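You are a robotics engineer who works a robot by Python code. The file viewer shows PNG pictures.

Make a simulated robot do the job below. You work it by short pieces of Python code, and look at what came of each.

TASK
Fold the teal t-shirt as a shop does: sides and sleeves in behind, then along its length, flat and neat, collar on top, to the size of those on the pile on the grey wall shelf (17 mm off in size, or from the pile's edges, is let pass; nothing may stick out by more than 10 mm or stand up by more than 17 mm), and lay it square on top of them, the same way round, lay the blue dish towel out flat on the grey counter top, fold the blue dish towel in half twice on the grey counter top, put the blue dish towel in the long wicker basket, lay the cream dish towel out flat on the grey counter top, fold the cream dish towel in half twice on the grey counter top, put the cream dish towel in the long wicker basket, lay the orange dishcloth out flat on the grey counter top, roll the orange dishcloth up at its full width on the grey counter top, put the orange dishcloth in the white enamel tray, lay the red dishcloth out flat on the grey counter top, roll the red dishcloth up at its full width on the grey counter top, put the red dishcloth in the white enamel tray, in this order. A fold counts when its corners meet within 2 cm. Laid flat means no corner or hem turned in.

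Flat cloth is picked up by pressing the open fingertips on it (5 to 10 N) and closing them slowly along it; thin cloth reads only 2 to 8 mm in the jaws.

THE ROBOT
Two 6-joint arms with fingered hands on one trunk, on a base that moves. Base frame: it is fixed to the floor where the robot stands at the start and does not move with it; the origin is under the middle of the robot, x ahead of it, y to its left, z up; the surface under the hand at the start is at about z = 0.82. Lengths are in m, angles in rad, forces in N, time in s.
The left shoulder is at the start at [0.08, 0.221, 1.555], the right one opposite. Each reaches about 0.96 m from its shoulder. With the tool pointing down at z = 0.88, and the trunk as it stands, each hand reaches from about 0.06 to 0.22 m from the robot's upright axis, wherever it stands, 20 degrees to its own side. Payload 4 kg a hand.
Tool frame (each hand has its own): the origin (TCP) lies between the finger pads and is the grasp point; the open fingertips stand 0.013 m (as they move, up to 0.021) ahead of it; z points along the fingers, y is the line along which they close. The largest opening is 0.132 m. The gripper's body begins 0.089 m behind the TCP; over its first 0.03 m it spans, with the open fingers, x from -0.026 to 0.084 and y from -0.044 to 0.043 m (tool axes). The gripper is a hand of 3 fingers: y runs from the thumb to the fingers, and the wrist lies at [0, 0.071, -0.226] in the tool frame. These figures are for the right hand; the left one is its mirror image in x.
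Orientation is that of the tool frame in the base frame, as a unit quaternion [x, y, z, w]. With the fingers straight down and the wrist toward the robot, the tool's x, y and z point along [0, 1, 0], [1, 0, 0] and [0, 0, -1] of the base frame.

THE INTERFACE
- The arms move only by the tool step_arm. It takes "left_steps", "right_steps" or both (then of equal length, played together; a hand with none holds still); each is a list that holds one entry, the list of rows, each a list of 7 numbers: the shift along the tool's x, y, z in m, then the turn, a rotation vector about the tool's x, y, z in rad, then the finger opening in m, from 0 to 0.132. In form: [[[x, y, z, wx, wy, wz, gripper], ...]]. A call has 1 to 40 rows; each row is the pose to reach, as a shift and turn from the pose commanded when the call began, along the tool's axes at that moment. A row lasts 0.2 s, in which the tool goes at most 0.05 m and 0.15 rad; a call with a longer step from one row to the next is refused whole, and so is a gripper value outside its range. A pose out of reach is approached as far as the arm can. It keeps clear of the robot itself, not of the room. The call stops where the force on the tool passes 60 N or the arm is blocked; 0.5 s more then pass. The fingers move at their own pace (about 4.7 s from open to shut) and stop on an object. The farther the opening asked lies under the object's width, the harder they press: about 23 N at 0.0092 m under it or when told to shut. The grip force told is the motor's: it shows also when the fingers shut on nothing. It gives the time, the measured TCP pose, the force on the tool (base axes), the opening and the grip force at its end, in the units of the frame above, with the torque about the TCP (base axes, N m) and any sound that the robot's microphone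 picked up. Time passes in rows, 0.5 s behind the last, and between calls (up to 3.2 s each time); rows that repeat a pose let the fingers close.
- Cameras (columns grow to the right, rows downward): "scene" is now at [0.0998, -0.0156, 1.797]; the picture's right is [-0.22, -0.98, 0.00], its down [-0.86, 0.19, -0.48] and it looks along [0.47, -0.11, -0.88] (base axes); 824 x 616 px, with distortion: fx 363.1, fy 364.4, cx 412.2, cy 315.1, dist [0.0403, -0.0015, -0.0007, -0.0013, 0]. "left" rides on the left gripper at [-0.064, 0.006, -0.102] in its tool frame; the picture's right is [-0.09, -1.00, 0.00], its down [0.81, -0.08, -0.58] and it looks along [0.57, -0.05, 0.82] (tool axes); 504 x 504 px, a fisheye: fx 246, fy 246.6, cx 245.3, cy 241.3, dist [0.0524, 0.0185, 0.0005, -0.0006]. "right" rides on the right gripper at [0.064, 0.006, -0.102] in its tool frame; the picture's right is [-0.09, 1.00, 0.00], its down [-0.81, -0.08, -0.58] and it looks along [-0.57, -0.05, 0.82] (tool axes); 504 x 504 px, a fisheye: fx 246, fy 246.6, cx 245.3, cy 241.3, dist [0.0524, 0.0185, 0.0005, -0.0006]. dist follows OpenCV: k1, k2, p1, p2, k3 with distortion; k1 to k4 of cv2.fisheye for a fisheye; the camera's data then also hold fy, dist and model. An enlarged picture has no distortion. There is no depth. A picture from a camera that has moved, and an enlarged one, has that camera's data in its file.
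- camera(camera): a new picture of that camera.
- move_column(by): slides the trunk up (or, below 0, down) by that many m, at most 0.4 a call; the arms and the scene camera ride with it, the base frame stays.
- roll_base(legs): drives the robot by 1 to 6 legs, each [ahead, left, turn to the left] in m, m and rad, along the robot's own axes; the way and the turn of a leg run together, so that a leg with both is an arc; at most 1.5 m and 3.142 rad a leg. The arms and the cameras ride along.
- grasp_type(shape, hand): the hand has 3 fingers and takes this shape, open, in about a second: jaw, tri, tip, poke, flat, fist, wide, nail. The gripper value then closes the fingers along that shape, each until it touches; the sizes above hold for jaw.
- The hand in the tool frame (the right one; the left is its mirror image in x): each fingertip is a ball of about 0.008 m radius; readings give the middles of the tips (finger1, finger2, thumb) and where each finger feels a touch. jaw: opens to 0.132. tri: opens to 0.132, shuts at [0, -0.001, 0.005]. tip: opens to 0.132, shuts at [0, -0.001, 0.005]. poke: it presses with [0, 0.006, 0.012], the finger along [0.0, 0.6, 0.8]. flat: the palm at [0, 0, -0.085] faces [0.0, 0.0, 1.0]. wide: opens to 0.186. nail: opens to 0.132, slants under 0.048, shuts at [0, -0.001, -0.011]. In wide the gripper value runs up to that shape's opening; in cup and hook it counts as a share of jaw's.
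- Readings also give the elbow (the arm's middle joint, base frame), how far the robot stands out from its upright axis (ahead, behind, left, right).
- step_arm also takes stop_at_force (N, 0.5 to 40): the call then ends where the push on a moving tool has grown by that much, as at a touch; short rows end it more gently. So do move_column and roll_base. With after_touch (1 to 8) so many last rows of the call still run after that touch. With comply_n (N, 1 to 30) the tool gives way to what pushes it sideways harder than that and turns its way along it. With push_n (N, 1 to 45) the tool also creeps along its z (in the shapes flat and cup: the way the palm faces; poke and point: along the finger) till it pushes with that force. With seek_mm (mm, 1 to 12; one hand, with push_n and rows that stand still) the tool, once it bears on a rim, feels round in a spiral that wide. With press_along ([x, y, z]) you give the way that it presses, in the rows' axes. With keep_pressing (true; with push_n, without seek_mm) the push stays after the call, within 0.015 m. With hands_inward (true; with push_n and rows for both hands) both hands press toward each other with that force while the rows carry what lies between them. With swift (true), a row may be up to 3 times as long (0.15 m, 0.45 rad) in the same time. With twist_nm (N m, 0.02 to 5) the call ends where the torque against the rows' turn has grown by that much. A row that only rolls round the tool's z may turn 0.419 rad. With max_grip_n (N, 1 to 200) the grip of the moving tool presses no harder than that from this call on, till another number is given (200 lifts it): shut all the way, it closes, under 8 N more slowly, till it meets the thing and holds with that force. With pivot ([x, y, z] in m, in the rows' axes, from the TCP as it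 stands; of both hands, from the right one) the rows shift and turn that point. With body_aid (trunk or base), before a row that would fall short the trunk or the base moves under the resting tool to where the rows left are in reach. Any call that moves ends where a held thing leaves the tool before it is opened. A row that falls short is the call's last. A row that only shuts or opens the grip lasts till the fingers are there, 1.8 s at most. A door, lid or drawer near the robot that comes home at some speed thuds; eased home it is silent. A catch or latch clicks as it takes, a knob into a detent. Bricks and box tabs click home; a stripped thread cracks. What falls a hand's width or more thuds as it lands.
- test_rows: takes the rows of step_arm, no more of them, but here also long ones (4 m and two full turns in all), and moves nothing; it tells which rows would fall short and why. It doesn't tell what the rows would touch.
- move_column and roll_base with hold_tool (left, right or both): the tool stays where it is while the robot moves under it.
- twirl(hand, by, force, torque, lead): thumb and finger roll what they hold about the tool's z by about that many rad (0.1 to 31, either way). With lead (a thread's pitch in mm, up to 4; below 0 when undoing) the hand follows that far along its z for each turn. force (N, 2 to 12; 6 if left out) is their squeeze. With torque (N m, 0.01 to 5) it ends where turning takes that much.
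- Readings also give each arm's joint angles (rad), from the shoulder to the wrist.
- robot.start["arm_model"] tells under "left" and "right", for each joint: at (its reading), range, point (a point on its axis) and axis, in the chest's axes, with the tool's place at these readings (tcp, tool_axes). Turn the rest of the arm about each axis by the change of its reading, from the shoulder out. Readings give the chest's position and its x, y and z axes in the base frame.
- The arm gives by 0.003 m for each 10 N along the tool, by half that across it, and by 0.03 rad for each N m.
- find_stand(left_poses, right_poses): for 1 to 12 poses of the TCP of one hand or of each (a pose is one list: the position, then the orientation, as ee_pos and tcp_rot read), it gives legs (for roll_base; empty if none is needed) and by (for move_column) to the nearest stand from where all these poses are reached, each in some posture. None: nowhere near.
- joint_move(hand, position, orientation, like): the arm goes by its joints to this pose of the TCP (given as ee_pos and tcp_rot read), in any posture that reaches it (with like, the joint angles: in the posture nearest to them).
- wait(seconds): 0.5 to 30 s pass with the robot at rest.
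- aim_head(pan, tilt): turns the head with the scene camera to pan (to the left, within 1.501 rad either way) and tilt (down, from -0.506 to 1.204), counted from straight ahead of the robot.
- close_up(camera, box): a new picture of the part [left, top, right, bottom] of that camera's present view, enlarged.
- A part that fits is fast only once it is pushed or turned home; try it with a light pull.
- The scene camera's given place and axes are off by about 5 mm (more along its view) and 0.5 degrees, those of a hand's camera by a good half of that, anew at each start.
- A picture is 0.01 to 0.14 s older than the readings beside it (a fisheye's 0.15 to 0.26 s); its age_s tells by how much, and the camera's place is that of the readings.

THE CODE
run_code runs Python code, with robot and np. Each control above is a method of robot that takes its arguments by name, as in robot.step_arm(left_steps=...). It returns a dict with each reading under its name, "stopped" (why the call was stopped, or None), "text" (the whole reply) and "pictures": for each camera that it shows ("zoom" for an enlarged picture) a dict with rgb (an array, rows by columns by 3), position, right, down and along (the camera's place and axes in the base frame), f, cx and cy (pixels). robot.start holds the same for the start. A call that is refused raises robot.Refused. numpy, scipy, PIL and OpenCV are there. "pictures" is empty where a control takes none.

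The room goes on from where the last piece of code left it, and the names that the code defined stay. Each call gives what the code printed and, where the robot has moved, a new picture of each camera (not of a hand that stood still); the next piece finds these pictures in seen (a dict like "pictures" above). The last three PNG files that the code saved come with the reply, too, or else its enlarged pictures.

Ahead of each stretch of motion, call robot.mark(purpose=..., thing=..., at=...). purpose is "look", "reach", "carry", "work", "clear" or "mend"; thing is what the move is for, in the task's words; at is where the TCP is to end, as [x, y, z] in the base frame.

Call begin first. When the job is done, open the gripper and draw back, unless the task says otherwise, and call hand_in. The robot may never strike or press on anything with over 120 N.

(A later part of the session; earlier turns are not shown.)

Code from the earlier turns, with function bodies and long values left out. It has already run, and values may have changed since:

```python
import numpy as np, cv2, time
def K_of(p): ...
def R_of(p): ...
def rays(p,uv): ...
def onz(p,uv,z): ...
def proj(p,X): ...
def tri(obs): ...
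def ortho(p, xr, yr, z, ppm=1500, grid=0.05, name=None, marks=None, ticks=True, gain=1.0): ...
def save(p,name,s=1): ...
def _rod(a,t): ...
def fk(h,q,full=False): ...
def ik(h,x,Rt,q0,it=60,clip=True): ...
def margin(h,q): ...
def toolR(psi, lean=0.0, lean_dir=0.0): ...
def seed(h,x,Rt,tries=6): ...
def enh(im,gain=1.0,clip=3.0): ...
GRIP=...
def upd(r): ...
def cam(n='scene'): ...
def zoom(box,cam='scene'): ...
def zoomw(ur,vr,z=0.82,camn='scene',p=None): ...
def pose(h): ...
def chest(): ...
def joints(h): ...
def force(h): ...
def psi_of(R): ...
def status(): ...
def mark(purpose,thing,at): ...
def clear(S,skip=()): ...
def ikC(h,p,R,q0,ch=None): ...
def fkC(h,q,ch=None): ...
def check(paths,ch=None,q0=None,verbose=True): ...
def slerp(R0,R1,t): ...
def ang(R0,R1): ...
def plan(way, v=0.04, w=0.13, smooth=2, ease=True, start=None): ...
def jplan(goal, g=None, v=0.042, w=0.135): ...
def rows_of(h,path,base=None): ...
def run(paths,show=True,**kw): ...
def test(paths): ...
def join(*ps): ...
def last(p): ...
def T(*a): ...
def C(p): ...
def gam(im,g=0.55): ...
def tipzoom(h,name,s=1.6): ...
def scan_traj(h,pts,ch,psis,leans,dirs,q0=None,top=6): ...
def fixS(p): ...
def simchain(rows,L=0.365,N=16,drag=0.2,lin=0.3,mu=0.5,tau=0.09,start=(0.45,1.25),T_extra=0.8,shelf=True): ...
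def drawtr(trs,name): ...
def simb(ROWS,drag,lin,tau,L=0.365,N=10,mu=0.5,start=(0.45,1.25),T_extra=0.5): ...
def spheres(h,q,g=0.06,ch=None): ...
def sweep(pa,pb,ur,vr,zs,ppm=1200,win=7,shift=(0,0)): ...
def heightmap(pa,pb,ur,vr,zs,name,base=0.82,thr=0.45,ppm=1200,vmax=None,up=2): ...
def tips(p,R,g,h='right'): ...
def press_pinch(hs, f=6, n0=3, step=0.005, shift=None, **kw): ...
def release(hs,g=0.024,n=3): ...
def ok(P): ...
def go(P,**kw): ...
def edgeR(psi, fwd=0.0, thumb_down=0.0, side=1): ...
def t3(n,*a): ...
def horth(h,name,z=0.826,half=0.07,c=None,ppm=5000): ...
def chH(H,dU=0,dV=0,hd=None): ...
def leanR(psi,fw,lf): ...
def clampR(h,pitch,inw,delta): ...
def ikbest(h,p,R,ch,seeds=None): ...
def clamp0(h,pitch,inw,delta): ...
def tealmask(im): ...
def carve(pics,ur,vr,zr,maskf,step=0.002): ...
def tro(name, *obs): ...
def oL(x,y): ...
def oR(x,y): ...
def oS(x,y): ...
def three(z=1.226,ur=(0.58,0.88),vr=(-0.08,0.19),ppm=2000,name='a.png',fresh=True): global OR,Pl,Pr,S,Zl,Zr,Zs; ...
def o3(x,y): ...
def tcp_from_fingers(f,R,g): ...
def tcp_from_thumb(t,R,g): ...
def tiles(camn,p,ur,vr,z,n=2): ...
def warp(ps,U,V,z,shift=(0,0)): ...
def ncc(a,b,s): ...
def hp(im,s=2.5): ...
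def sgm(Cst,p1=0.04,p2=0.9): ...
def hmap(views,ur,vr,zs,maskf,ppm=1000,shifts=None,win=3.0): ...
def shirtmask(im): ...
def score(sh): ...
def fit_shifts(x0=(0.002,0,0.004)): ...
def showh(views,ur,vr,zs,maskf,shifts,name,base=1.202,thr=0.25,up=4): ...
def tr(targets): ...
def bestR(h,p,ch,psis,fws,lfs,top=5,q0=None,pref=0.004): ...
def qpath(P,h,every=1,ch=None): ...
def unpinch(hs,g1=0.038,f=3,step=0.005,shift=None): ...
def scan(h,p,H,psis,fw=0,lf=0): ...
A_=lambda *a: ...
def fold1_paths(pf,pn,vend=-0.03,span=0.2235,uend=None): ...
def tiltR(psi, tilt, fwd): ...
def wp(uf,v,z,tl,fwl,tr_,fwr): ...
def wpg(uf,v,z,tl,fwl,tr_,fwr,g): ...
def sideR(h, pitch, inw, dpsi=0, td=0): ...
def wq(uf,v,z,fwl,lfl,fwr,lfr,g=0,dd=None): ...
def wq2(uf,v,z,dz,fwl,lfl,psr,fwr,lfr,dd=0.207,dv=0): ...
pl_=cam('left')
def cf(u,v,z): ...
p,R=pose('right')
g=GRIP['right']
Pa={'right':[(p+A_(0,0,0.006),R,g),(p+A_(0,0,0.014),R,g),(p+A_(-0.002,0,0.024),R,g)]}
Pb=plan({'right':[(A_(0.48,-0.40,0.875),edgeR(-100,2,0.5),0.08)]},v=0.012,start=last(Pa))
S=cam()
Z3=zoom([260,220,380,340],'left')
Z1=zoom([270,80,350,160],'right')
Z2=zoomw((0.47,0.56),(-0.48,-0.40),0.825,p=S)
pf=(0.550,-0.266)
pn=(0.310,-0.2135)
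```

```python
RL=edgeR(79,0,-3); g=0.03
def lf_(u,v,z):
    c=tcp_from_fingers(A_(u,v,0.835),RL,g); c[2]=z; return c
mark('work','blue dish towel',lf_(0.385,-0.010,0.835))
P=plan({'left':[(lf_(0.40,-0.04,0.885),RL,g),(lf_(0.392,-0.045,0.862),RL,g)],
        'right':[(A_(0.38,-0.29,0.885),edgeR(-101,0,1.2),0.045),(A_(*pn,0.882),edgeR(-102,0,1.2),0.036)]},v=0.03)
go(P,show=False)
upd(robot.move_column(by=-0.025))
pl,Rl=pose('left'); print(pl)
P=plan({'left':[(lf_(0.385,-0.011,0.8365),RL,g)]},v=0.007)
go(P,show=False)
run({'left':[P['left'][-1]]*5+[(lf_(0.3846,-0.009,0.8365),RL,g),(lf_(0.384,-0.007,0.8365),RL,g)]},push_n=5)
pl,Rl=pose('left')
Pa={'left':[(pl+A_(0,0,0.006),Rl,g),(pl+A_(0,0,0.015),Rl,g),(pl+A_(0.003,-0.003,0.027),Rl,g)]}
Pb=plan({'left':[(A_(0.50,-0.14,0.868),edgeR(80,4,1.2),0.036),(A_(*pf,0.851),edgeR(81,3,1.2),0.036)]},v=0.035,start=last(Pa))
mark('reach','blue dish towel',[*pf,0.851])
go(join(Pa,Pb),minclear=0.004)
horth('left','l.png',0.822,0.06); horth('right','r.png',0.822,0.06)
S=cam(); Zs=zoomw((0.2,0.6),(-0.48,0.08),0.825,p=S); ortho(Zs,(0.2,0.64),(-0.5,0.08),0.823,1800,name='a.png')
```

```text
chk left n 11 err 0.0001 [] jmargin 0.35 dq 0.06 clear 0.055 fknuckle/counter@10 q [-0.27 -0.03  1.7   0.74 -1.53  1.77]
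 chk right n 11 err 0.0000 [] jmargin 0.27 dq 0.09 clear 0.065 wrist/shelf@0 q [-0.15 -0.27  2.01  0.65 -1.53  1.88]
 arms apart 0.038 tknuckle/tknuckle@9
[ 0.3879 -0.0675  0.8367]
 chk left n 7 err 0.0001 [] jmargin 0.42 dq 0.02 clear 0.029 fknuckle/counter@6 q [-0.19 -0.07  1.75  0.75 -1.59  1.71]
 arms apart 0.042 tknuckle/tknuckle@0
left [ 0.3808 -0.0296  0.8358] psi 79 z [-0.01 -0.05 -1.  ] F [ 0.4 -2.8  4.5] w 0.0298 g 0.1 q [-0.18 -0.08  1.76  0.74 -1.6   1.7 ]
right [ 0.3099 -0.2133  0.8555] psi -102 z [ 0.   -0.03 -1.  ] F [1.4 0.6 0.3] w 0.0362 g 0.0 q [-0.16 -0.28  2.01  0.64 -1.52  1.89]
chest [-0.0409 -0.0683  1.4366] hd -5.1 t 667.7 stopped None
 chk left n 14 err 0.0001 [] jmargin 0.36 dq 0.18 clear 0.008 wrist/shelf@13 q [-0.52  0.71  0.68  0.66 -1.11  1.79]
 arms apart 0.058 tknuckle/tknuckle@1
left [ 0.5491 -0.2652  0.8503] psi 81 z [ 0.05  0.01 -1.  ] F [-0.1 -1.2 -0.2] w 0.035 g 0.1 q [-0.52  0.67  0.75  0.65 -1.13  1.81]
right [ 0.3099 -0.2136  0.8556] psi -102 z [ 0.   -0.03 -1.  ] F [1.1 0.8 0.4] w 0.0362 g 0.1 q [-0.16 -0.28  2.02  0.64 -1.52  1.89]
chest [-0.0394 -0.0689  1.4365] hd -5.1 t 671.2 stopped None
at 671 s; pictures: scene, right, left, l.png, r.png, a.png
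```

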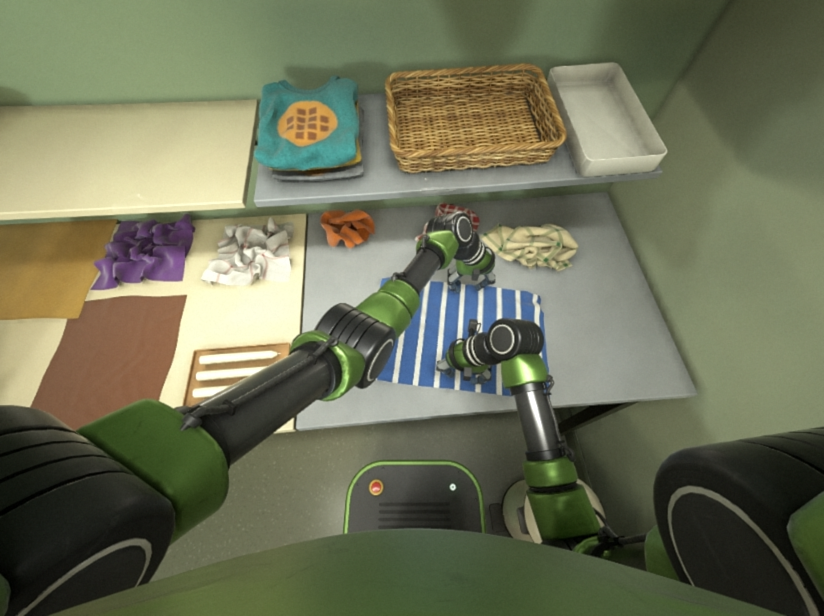

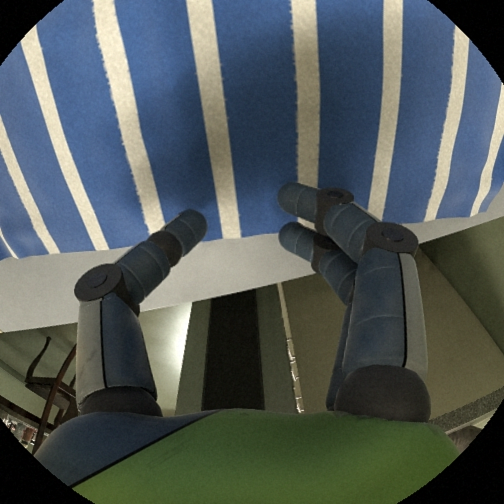

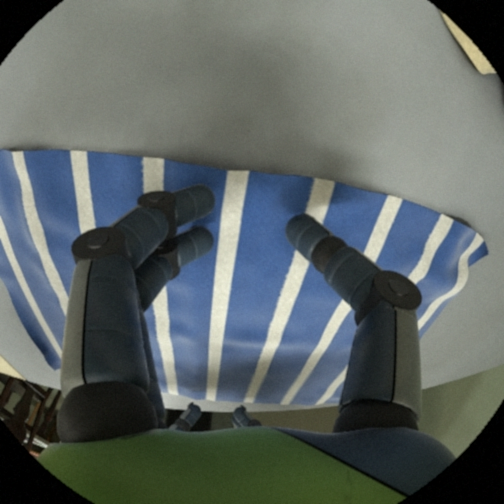

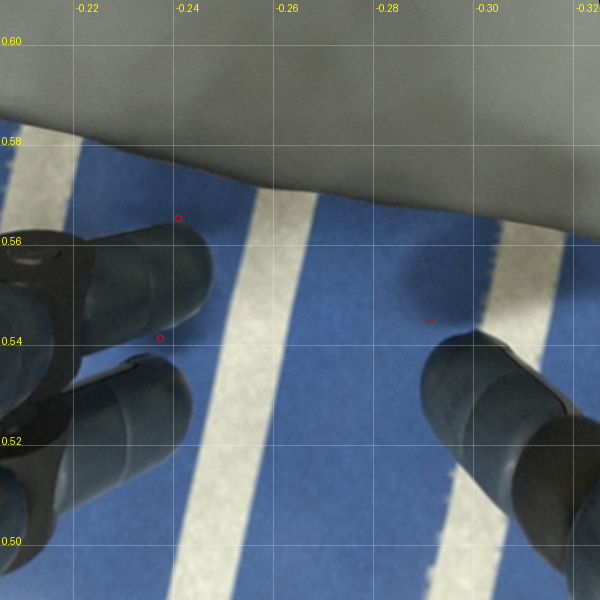

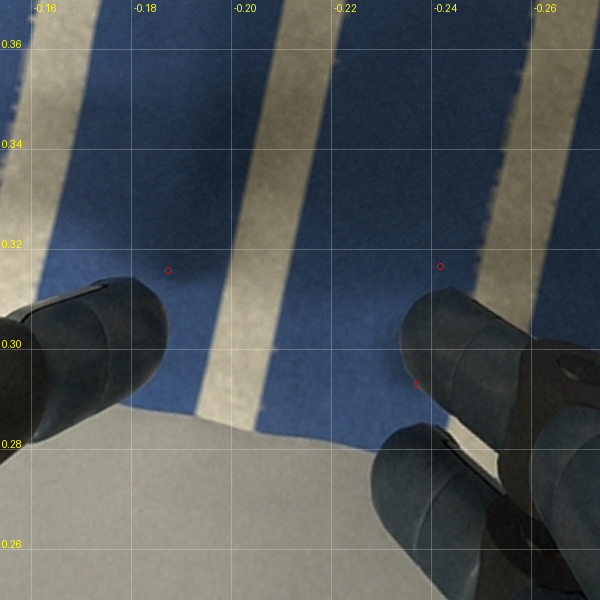

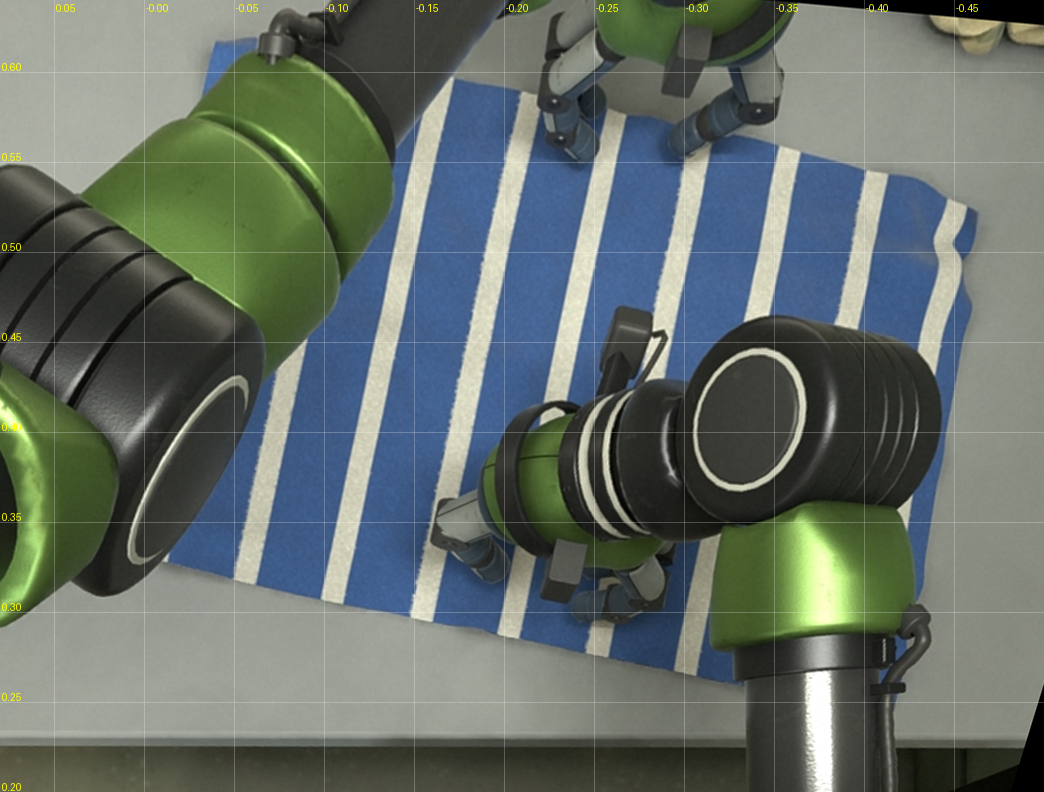

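```python
pf=(0.547,-0.2518); pn=(0.310,-0.2028)
RL=edgeR(79,0,1.2); RR=edgeR(-102,0,1.2)
P=plan({'left':[(A_(*pf,0.847),RL,0.036),(A_(*pf,0.838),RL,0.036)],'right':[(A_(*pn,0.848),RR,0.036),(A_(*pn,0.838),RR,0.036)]},v=0.007)
mark('reach','blue dish towel',[*pn,0.835])
go(P,show=False,minclear=0.004)
mark('work','blue dish towel',[*pn,0.835])
press_pinch(['left','right'],f=6,step=0.004)
Z1=zoom([160,60,340,300],'right'); save(enh(Z1['rgb']),'z1.png')
Z2=zoom([160,130,340,330],'left'); save(enh(Z2['rgb']),'z2.png')
```

```text
chk left n 6 err 0.0000 [] jmargin 0.55 dq 0.04 clear 0.009 wrist/shelf@1 q [-0.49  0.74  0.59  0.69 -1.14  1.72]
 chk right n 6 err 0.0001 [] jmargin 0.49 dq 0.02 clear 0.033 tknuckle/counter@5 q [-0.19 -0.27  1.95  0.64 -1.47  1.88]
 arms apart 0.105 palm/cam@0
left [ 0.5479 -0.2517  0.8323] psi 79 z [ 0.01  0.03 -1.  ] F [0.  0.1 5.1] w 0.0099 g 8.9 q [-0.5   0.74  0.57  0.69 -1.12  1.71]
right [ 0.3098 -0.2027  0.833 ] psi -102 z [-0.01 -0.02 -1.  ] F [1.7 0.1 7.2] w 0.008 g 9.3 q [-0.19 -0.28  1.94  0.65 -1.46  1.87]
chest [-0.0404 -0.0685  1.4366] hd -5.1 t 677.9 stopped None
left tips [[-0.0117, 0.0086, 0.0033], [0.0121, 0.0079, 0.0029], [0.0003, -0.0065, 0.0015]]
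right tips [[0.0119, 0.009, 0.0045], [-0.0123, 0.0089, 0.0024], [0.0005, -0.0064, 0.0008]]
at 678 s; pictures: scene, right, left, z1.png, z2.png
```

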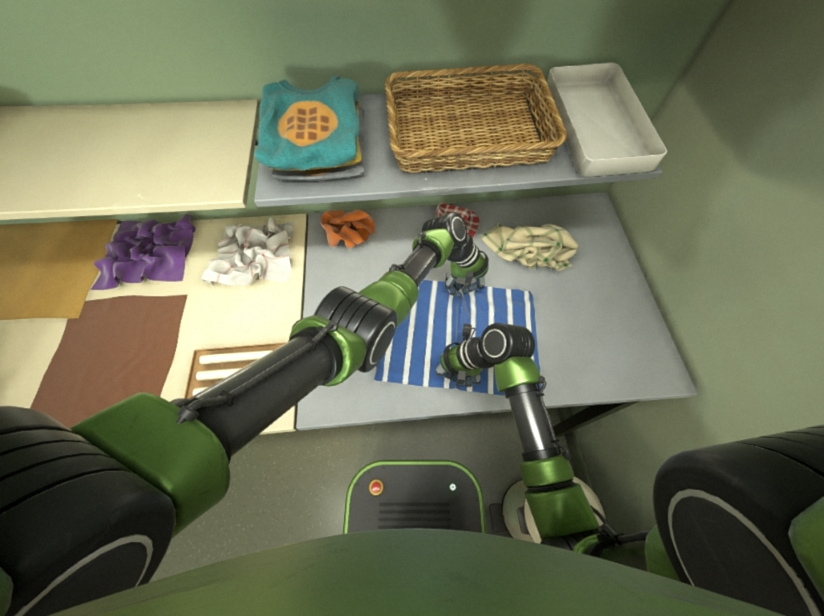

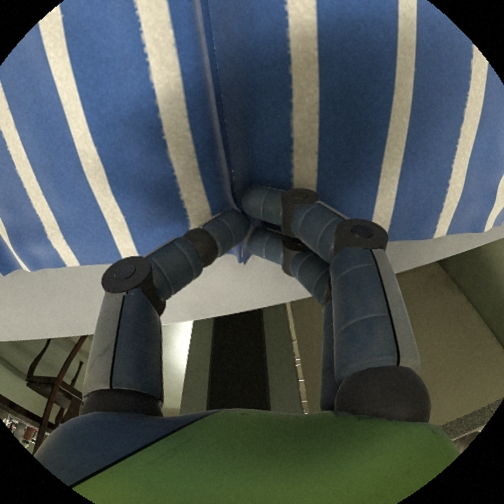

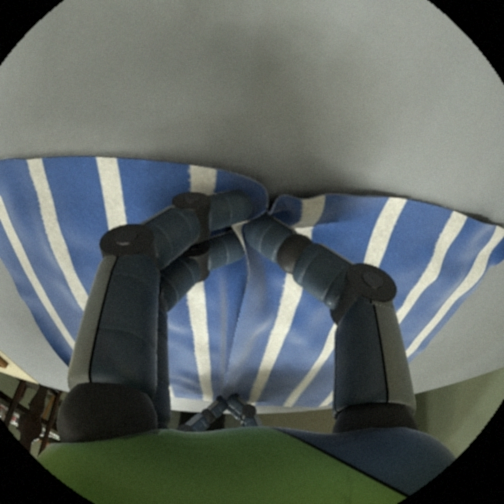

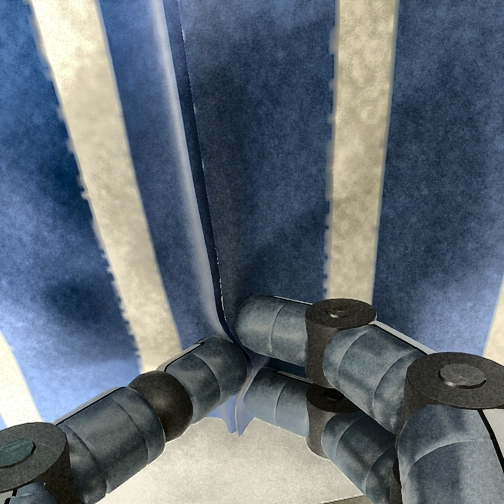

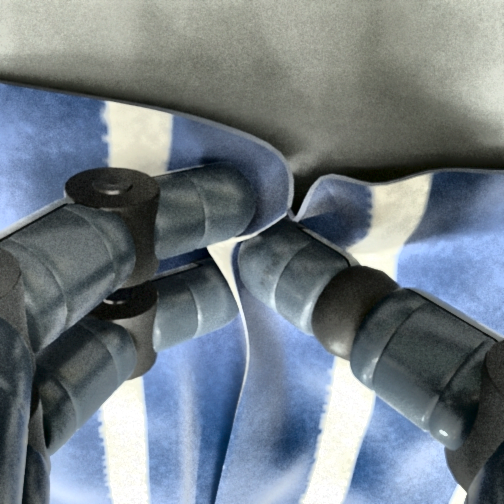

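```python
pl,Rl=pose('left'); pr,Rr_=pose('right')
P=plan({'left':[(pl+A_(-0.006,0.006,0.018),leanR(80,7,0),0),(pl+A_(-0.016,0.022,0.042),leanR(83,13,0),0)],
        'right':[(pr+A_(-0.006,0.0,0.018),leanR(-101,2,0),0),(pr+A_(-0.02,0.0,0.042),leanR(-97,3,0),0)]},v=0.009)
print([round(float(np.linalg.norm(a[0]-b[0])),3) for a,b in zip(P['left'],P['right'])])
go(P,minclear=0.004)
Z1=zoom([130,0,370,300],'right'); save(enh(Z1['rgb']),'z1.png')
Z2=zoom([130,130,370,420],'left'); save(enh(Z2['rgb']),'z2.png')
```

```text
[0.243, 0.243, 0.242, 0.242, 0.243, 0.243, 0.243, 0.244]
 chk left n 8 err 0.0001 [] jmargin 0.55 dq 0.15 clear 0.019 wrist/shelf@2 q [-0.52  0.42  1.22  0.53 -1.17  1.89]
 chk right n 8 err 0.0001 [] jmargin 0.46 dq 0.03 clear 0.030 tknuckle/counter@0 q [-0.17 -0.34  2.1   0.68 -1.55  1.82]
 arms apart 0.089 palm/cam@7
left [ 0.5311 -0.2296  0.8718] psi 83 z [ 0.22 -0.   -0.97] F [-0.6 -0.9  0. ] w 0.0093 g 8.7 q [-0.52  0.4   1.24  0.53 -1.17  1.89]
right [ 0.2901 -0.2032  0.8726] psi -97 z [ 0.05 -0.   -1.  ] F [ 1.9  1.  -0.1] w 0.0042 g 9.0 q [-0.18 -0.35  2.11  0.67 -1.54  1.82]
chest [-0.0397 -0.0688  1.4365] hd -5.1 t 680.1 stopped None
at 680 s; pictures: scene, right, left, z1.png, z2.png
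```

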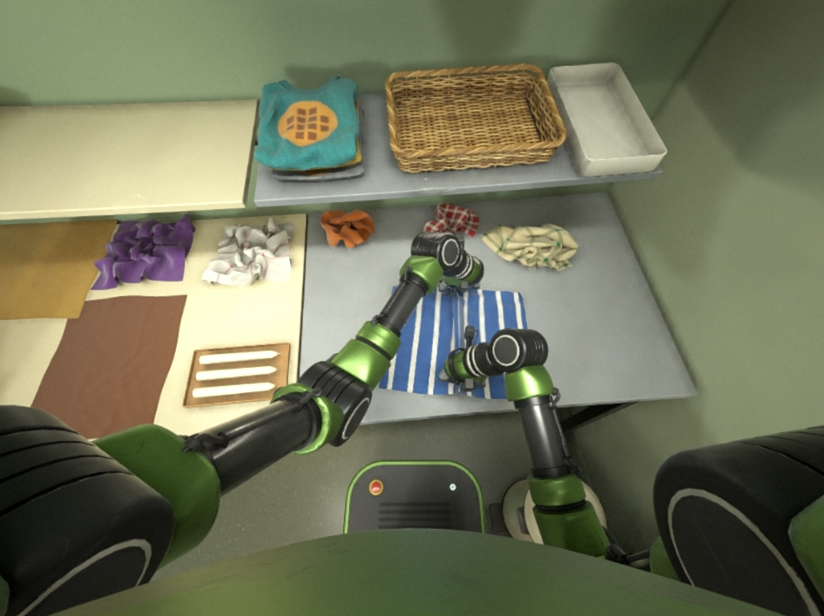

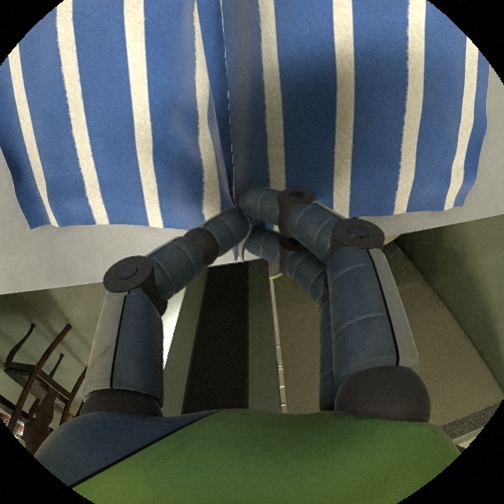

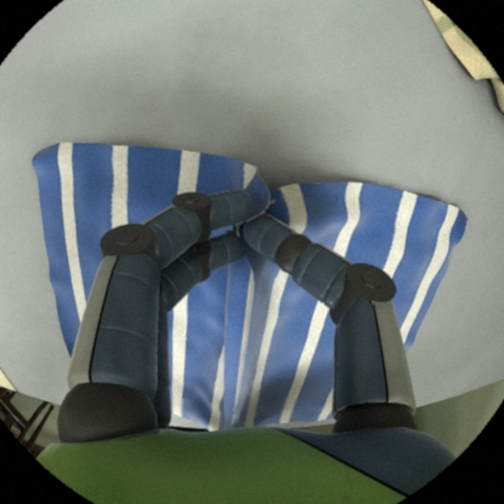

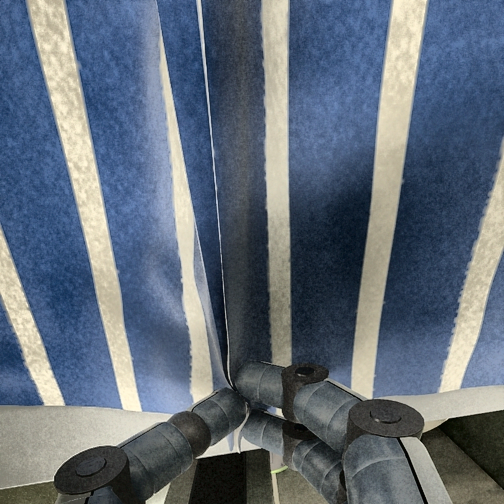

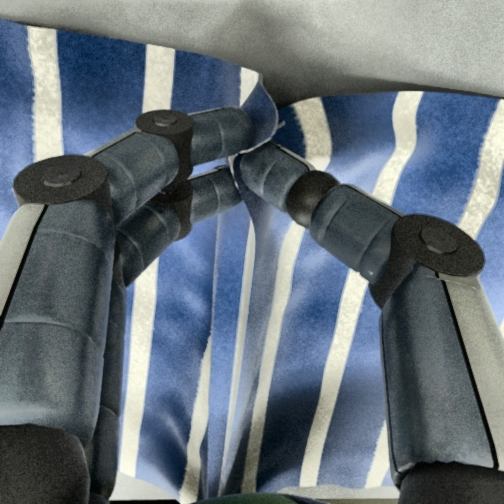

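```python
pr_=cam('right'); pl_=cam('left')
ortho(pr_,(0.22,0.42),(-0.43,0.01),0.822,2500,name='r.png',gain=1.3)
ortho(pl_,(0.44,0.64),(-0.45,-0.01),0.822,2500,name='l.png')
S=cam(); Zs=zoomw((0.2,0.6),(-0.48,0.08),0.825,p=S); ortho(Zs,(0.2,0.64),(-0.5,0.08),0.823,1800,name='a.png')
```

```text
at 680 s; pictures: r.png, l.png, a.png
```

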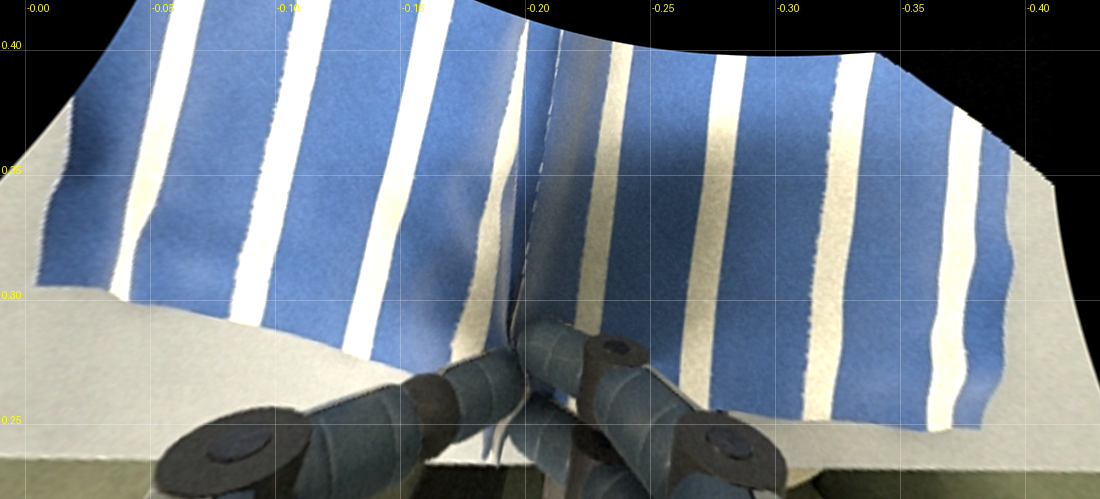

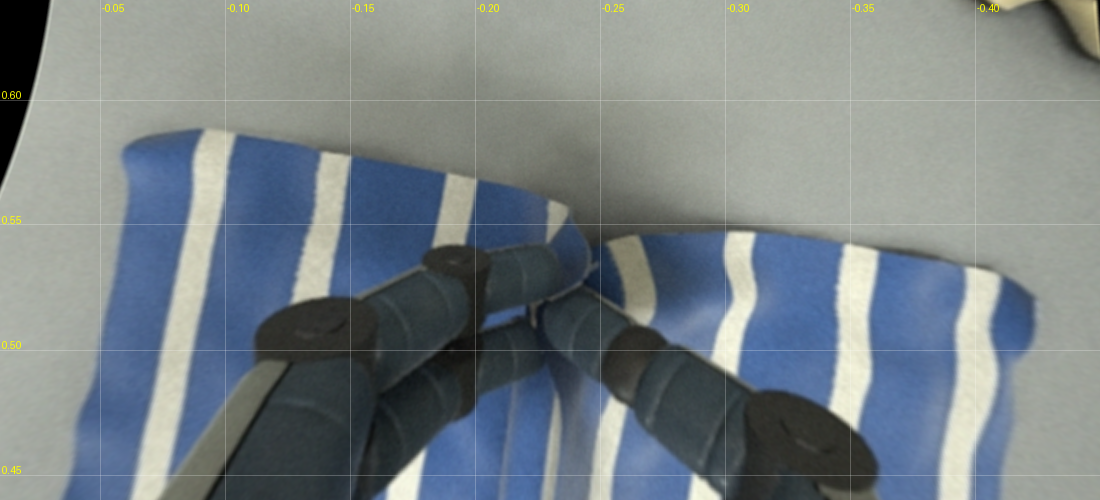

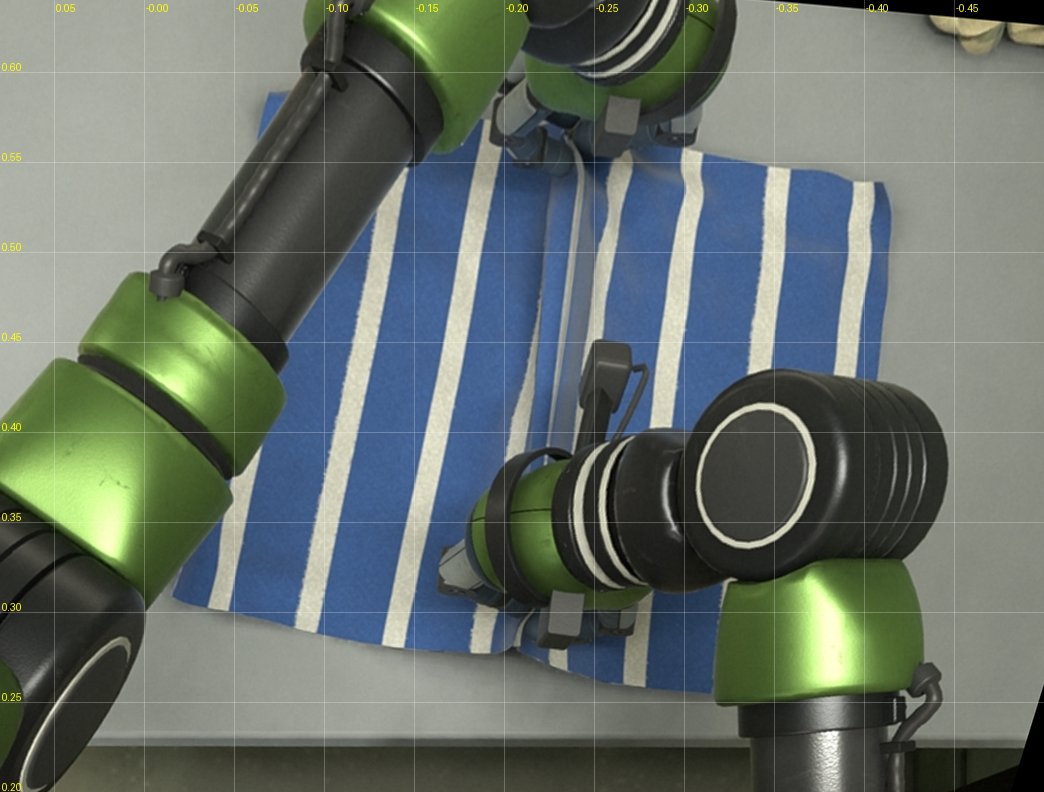

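```python
d=0.2435
W=[wq(0.512,-0.222,0.90,19,0,6,-1)]
P=plan({'left':[w[0] for w in W],'right':[w[1] for w in W]},v=0.012)
check({h:[(P[h][-1][0]+A_(0,0,0.105),P[h][-1][1],0)] for h in P},ch=chH(1.5415))
mark('work','blue dish towel',[0.265,-0.28,1.058])
go(P,minclear=0.004,show=False)
upd(robot.move_column(by=0.105))
W=[wq(0.508,-0.283,1.058,25,0,12,-5)]
go(plan({'left':[w[0] for w in W],'right':[w[1] for w in W]},v=0.02),minclear=0.004)
S=cam(); Z1=zoom([420,290,560,440]); save(enh(Z1['rgb']),'z1.png')
```

```text
chk left n 1 err 0.0000 [] jmargin 0.90 dq 0.23 clear 0.010 cam/shelf@0 q [-0.57  0.28  1.47  0.41 -1.11  2.05]
 chk right n 1 err 0.0000 [] jmargin 0.34 dq 0.14 clear 0.200 tknuckle/counter@0 q [-0.11 -0.4   2.23  0.68 -1.67  1.68]
 arms apart 0.081 hand/cam@0
 chk left n 6 err 0.0000 [] jmargin 0.84 dq 0.07 clear 0.039 wrist/shelf@0 q [-0.57  0.28  1.48  0.41 -1.11  2.05]
 chk right n 6 err 0.0001 [] jmargin 0.34 dq 0.04 clear 0.070 fknuckle/counter@0 q [-0.12 -0.4   2.23  0.68 -1.67  1.68]
 arms apart 0.081 hand/cam@5
 chk left n 7 err 0.0000 [] jmargin 0.83 dq 0.03 clear 0.010 cam/shelf@0 q [-0.7   0.36  1.5   0.26 -1.09  2.17]
 chk right n 7 err 0.0001 [] jmargin 0.16 dq 0.05 clear 0.202 tknuckle/counter@0 q [ 0.1  -0.44  2.41  0.66 -1.84  1.53]
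 arms apart 0.071 hand/cam@6
left [ 0.5079 -0.2837  1.0592] psi 90 z [ 0.42 -0.   -0.91] F [-1.2 -0.6  0.3] w 0.0091 g 9.3 q [-0.7   0.35  1.52  0.26 -1.1   2.17]
right [ 0.2646 -0.2827  1.0583] psi -90 z [ 0.21 -0.08 -0.97] F [ 2.   0.7 -1.3] w 0.0042 g 9.0 q [ 0.1  -0.45  2.42  0.67 -1.84  1.52]
chest [-0.0402 -0.0692  1.5409] hd -5.1 t 685.8 stopped None
at 686 s; pictures: scene, right, left, z1.png
```

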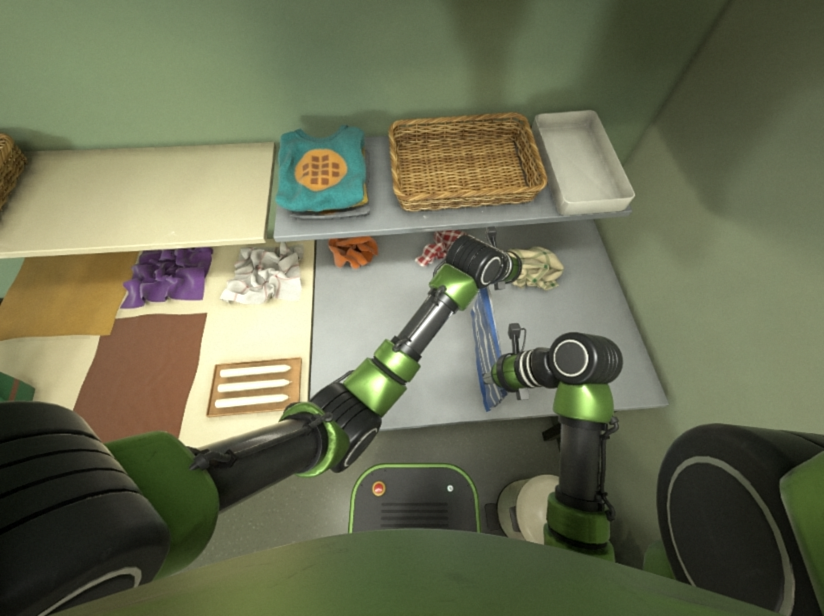

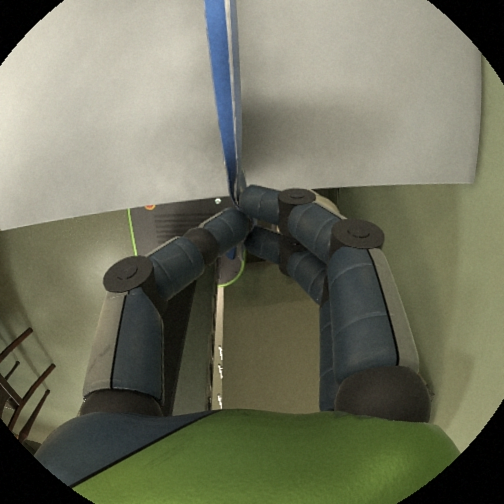

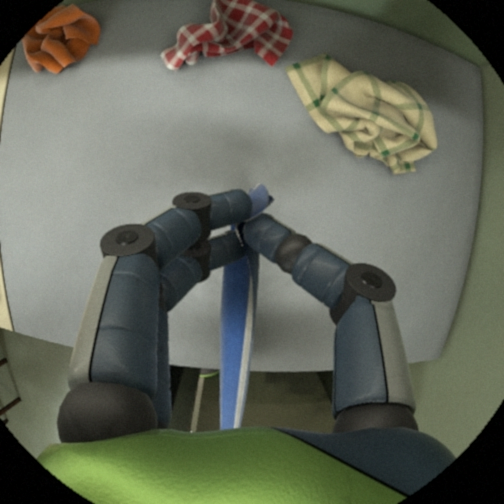

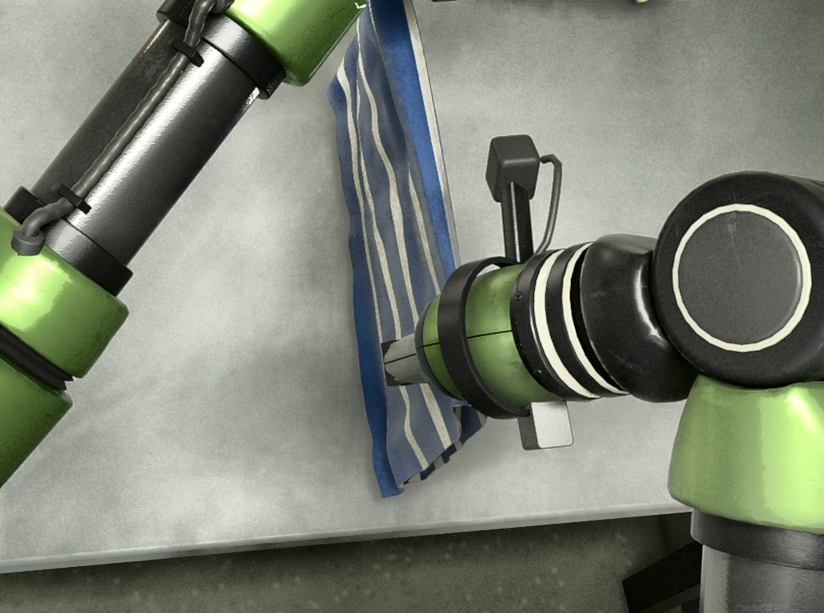

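```python
Wd=[wq(0.508,-0.325,1.056,25,0,13,-5),wq(0.510,-0.28,1.028,24,-2,12,-5),wq(0.514,-0.225,1.008,23,-4,10,-6),wq(0.519,-0.16,0.968,18,-9,6,-9)]
P=plan({'left':[w[0] for w in Wd],'right':[w[1] for w in Wd]},v=[0.03,0.04,0.035,0.025],smooth=0,ease=False)
print([(round(float(x[0][1]),3),round(float(x[0][2]),3)) for x in P['left']])
go(P,minclear=0.005)
S=cam(); Zs=zoomw((0.2,0.6),(-0.35,0.0),0.825,p=S); ortho(Zs,(0.2,0.62),(-0.38,0.0),0.823,2000,name='a.png')
Z1=zoom([230,100,400,270],'right'); save(enh(Z1['rgb']),'z1.png')
Z2=zoom([230,140,370,280],'left'); save(enh(Z2['rgb']),'z2.png')
```

```text
[(-0.311, 1.057), (-0.31, 1.046), (-0.278, 1.027), (-0.247, 1.016), (-0.22, 1.005), (-0.2, 0.992), (-0.18, 0.98), (-0.16, 0.968)]
 chk left n 8 err 0.0000 [] jmargin 0.80 dq 0.10 clear 0.015 cam/shelf@4 q [-0.38  0.17  1.49  0.71 -1.07  1.76]
 chk right n 8 err 0.0000 [] jmargin 0.10 dq 0.16 clear 0.155 tknuckle/counter@7 q [-0.49 -0.34  2.09  0.46 -1.45  1.95]
 arms apart 0.072 hand/cam@0
left [ 0.5187 -0.1599  0.9681] psi 89 z [ 0.31 -0.15 -0.94] F [-0.5 -1.   0.4] w 0.0091 g 8.6 q [-0.38  0.16  1.51  0.7  -1.07  1.77]
right [ 0.2754 -0.16    0.9681] psi -91 z [ 0.11 -0.16 -0.98] F [0.6 0.8 0.1] w 0.004 g 9.6 q [-0.5  -0.34  2.1   0.46 -1.45  1.96]
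chest [-0.0397 -0.0682  1.5409] hd -5.1 t 689.7 stopped None
at 690 s; pictures: scene, right, left, a.png, z1.png, z2.png
```

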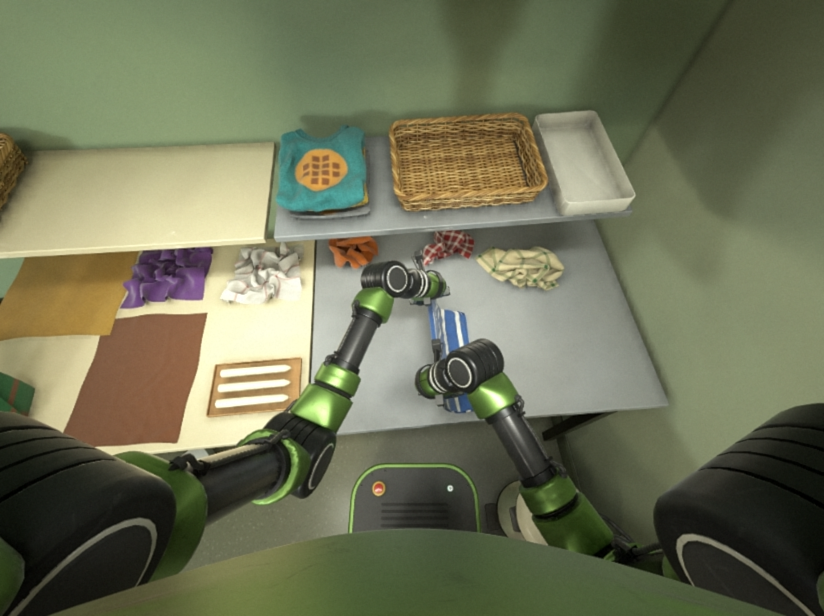

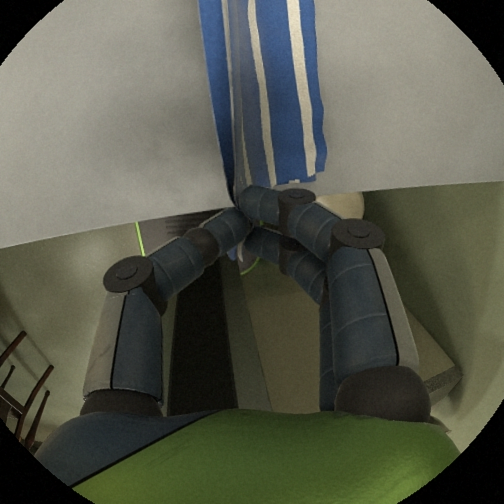

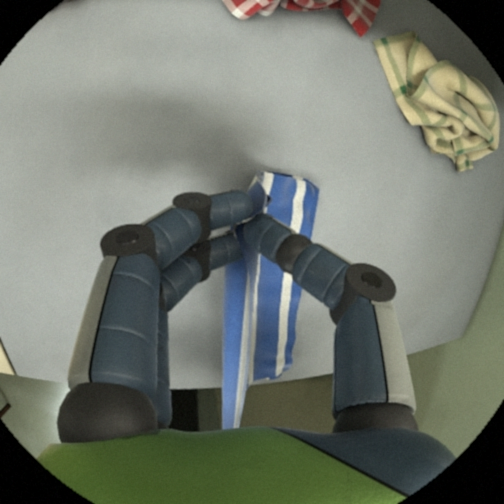

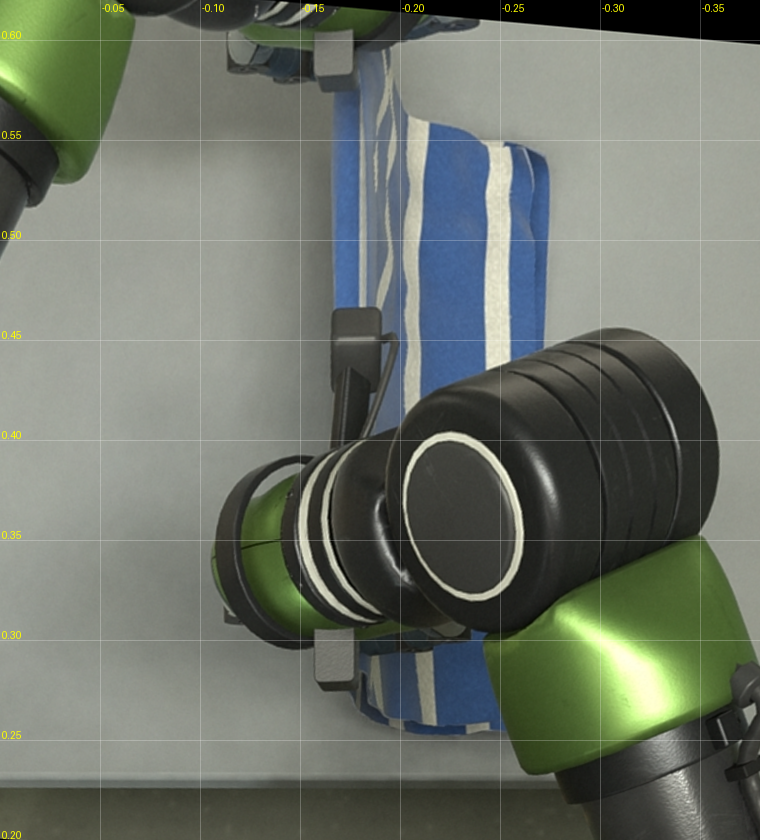

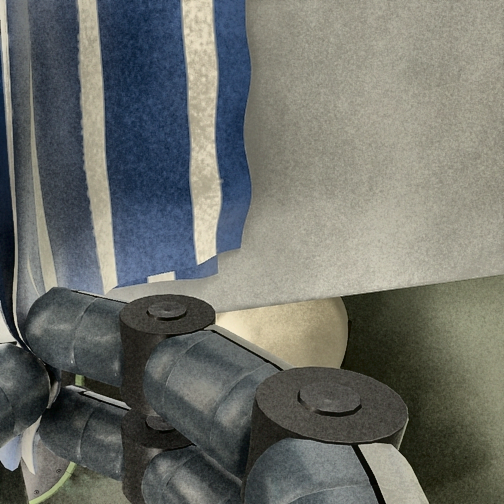

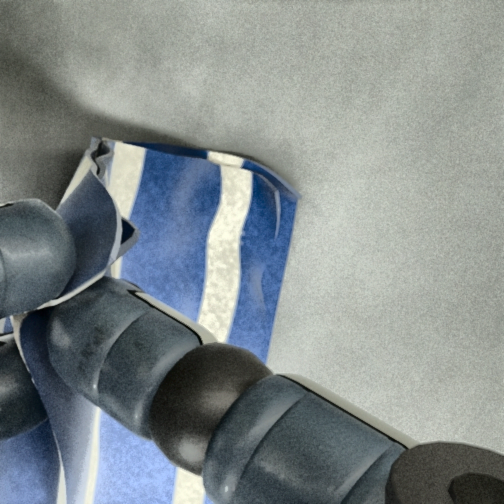

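```python
Wd=[wq(0.523,-0.10,0.912,11,-17,3,-13),wq(0.525,-0.045,0.858,5,-24,2,-18),wq(0.525,-0.036,0.849,5,-25,2,-20)]
Pa=plan({'left':[w[0] for w in Wd],'right':[w[1] for w in Wd]},v=[0.022,0.02,0.008])
Pb={h:[(Pa[h][-1][0],Pa[h][-1][1],g) for g in (0.016,0.024)] for h in Pa}
W4=[wq(0.524,-0.014,0.849,5,-23,2,-18,0.028),wq(0.512,0.0,0.885,6,-14,2,-10,0.04)]
Pc=plan({'left':[w[0] for w in W4],'right':[w[1] for w in W4]},v=[0.008,0.015],start=last(Pb))
mark('work','blue dish towel',Wd[-1][1][0])
go(Pa,minclear=0.004,show=False)
mark('clear','blue dish towel',W4[-1][1][0])
go(join(Pb,Pc),minclear=0.004)
S=cam(); Zs=zoomw((0.2,0.6),(-0.3,0.1),0.825,p=S); ortho(Zs,(0.2,0.62),(-0.33,0.1),0.823,2000,name='a.png')
```

```text
chk left n 12 err 0.0000 [] jmargin 0.70 dq 0.10 clear 0.019 fknuckle/counter@11 q [ 0.04  0.32  0.82  1.21 -1.31  1.13]
 chk right n 12 err 0.0001 [] jmargin 0.49 dq 0.08 clear 0.026 tknuckle/counter@11 q [-0.9  -0.    1.45  0.24 -1.18  2.31]
 arms apart 0.068 fore/wrist@11
 chk left n 10 err 0.0001 [] jmargin 0.65 dq 0.12 clear 0.017 fknuckle/counter@1 q [ 0.04  0.17  1.24  0.96 -1.36  1.39]
 chk right n 10 err 0.0001 [] jmargin 0.68 dq 0.06 clear 0.023 tknuckle/counter@1 q [-0.91 -0.06  1.61  0.36 -1.15  2.3 ]
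 arms apart 0.062 fore/wrist@6
left [0.5123 0.0002 0.8851] psi 89 z [ 0.1  -0.25 -0.96] F [-0.6 -1.6 -0.7] w 0.039 g 0.1 q [ 0.04  0.17  1.25  0.97 -1.37  1.39]
right [0.2684 0.0007 0.8853] psi -90 z [ 0.04 -0.17 -0.98] F [ 0.7  1.3 -0.8] w 0.0397 g 0.0 q [-0.92 -0.06  1.61  0.34 -1.15  2.32]
chest [-0.0393 -0.0671  1.5409] hd -5.1 t 696.3 stopped None
at 696 s; pictures: scene, right, left, a.png
```

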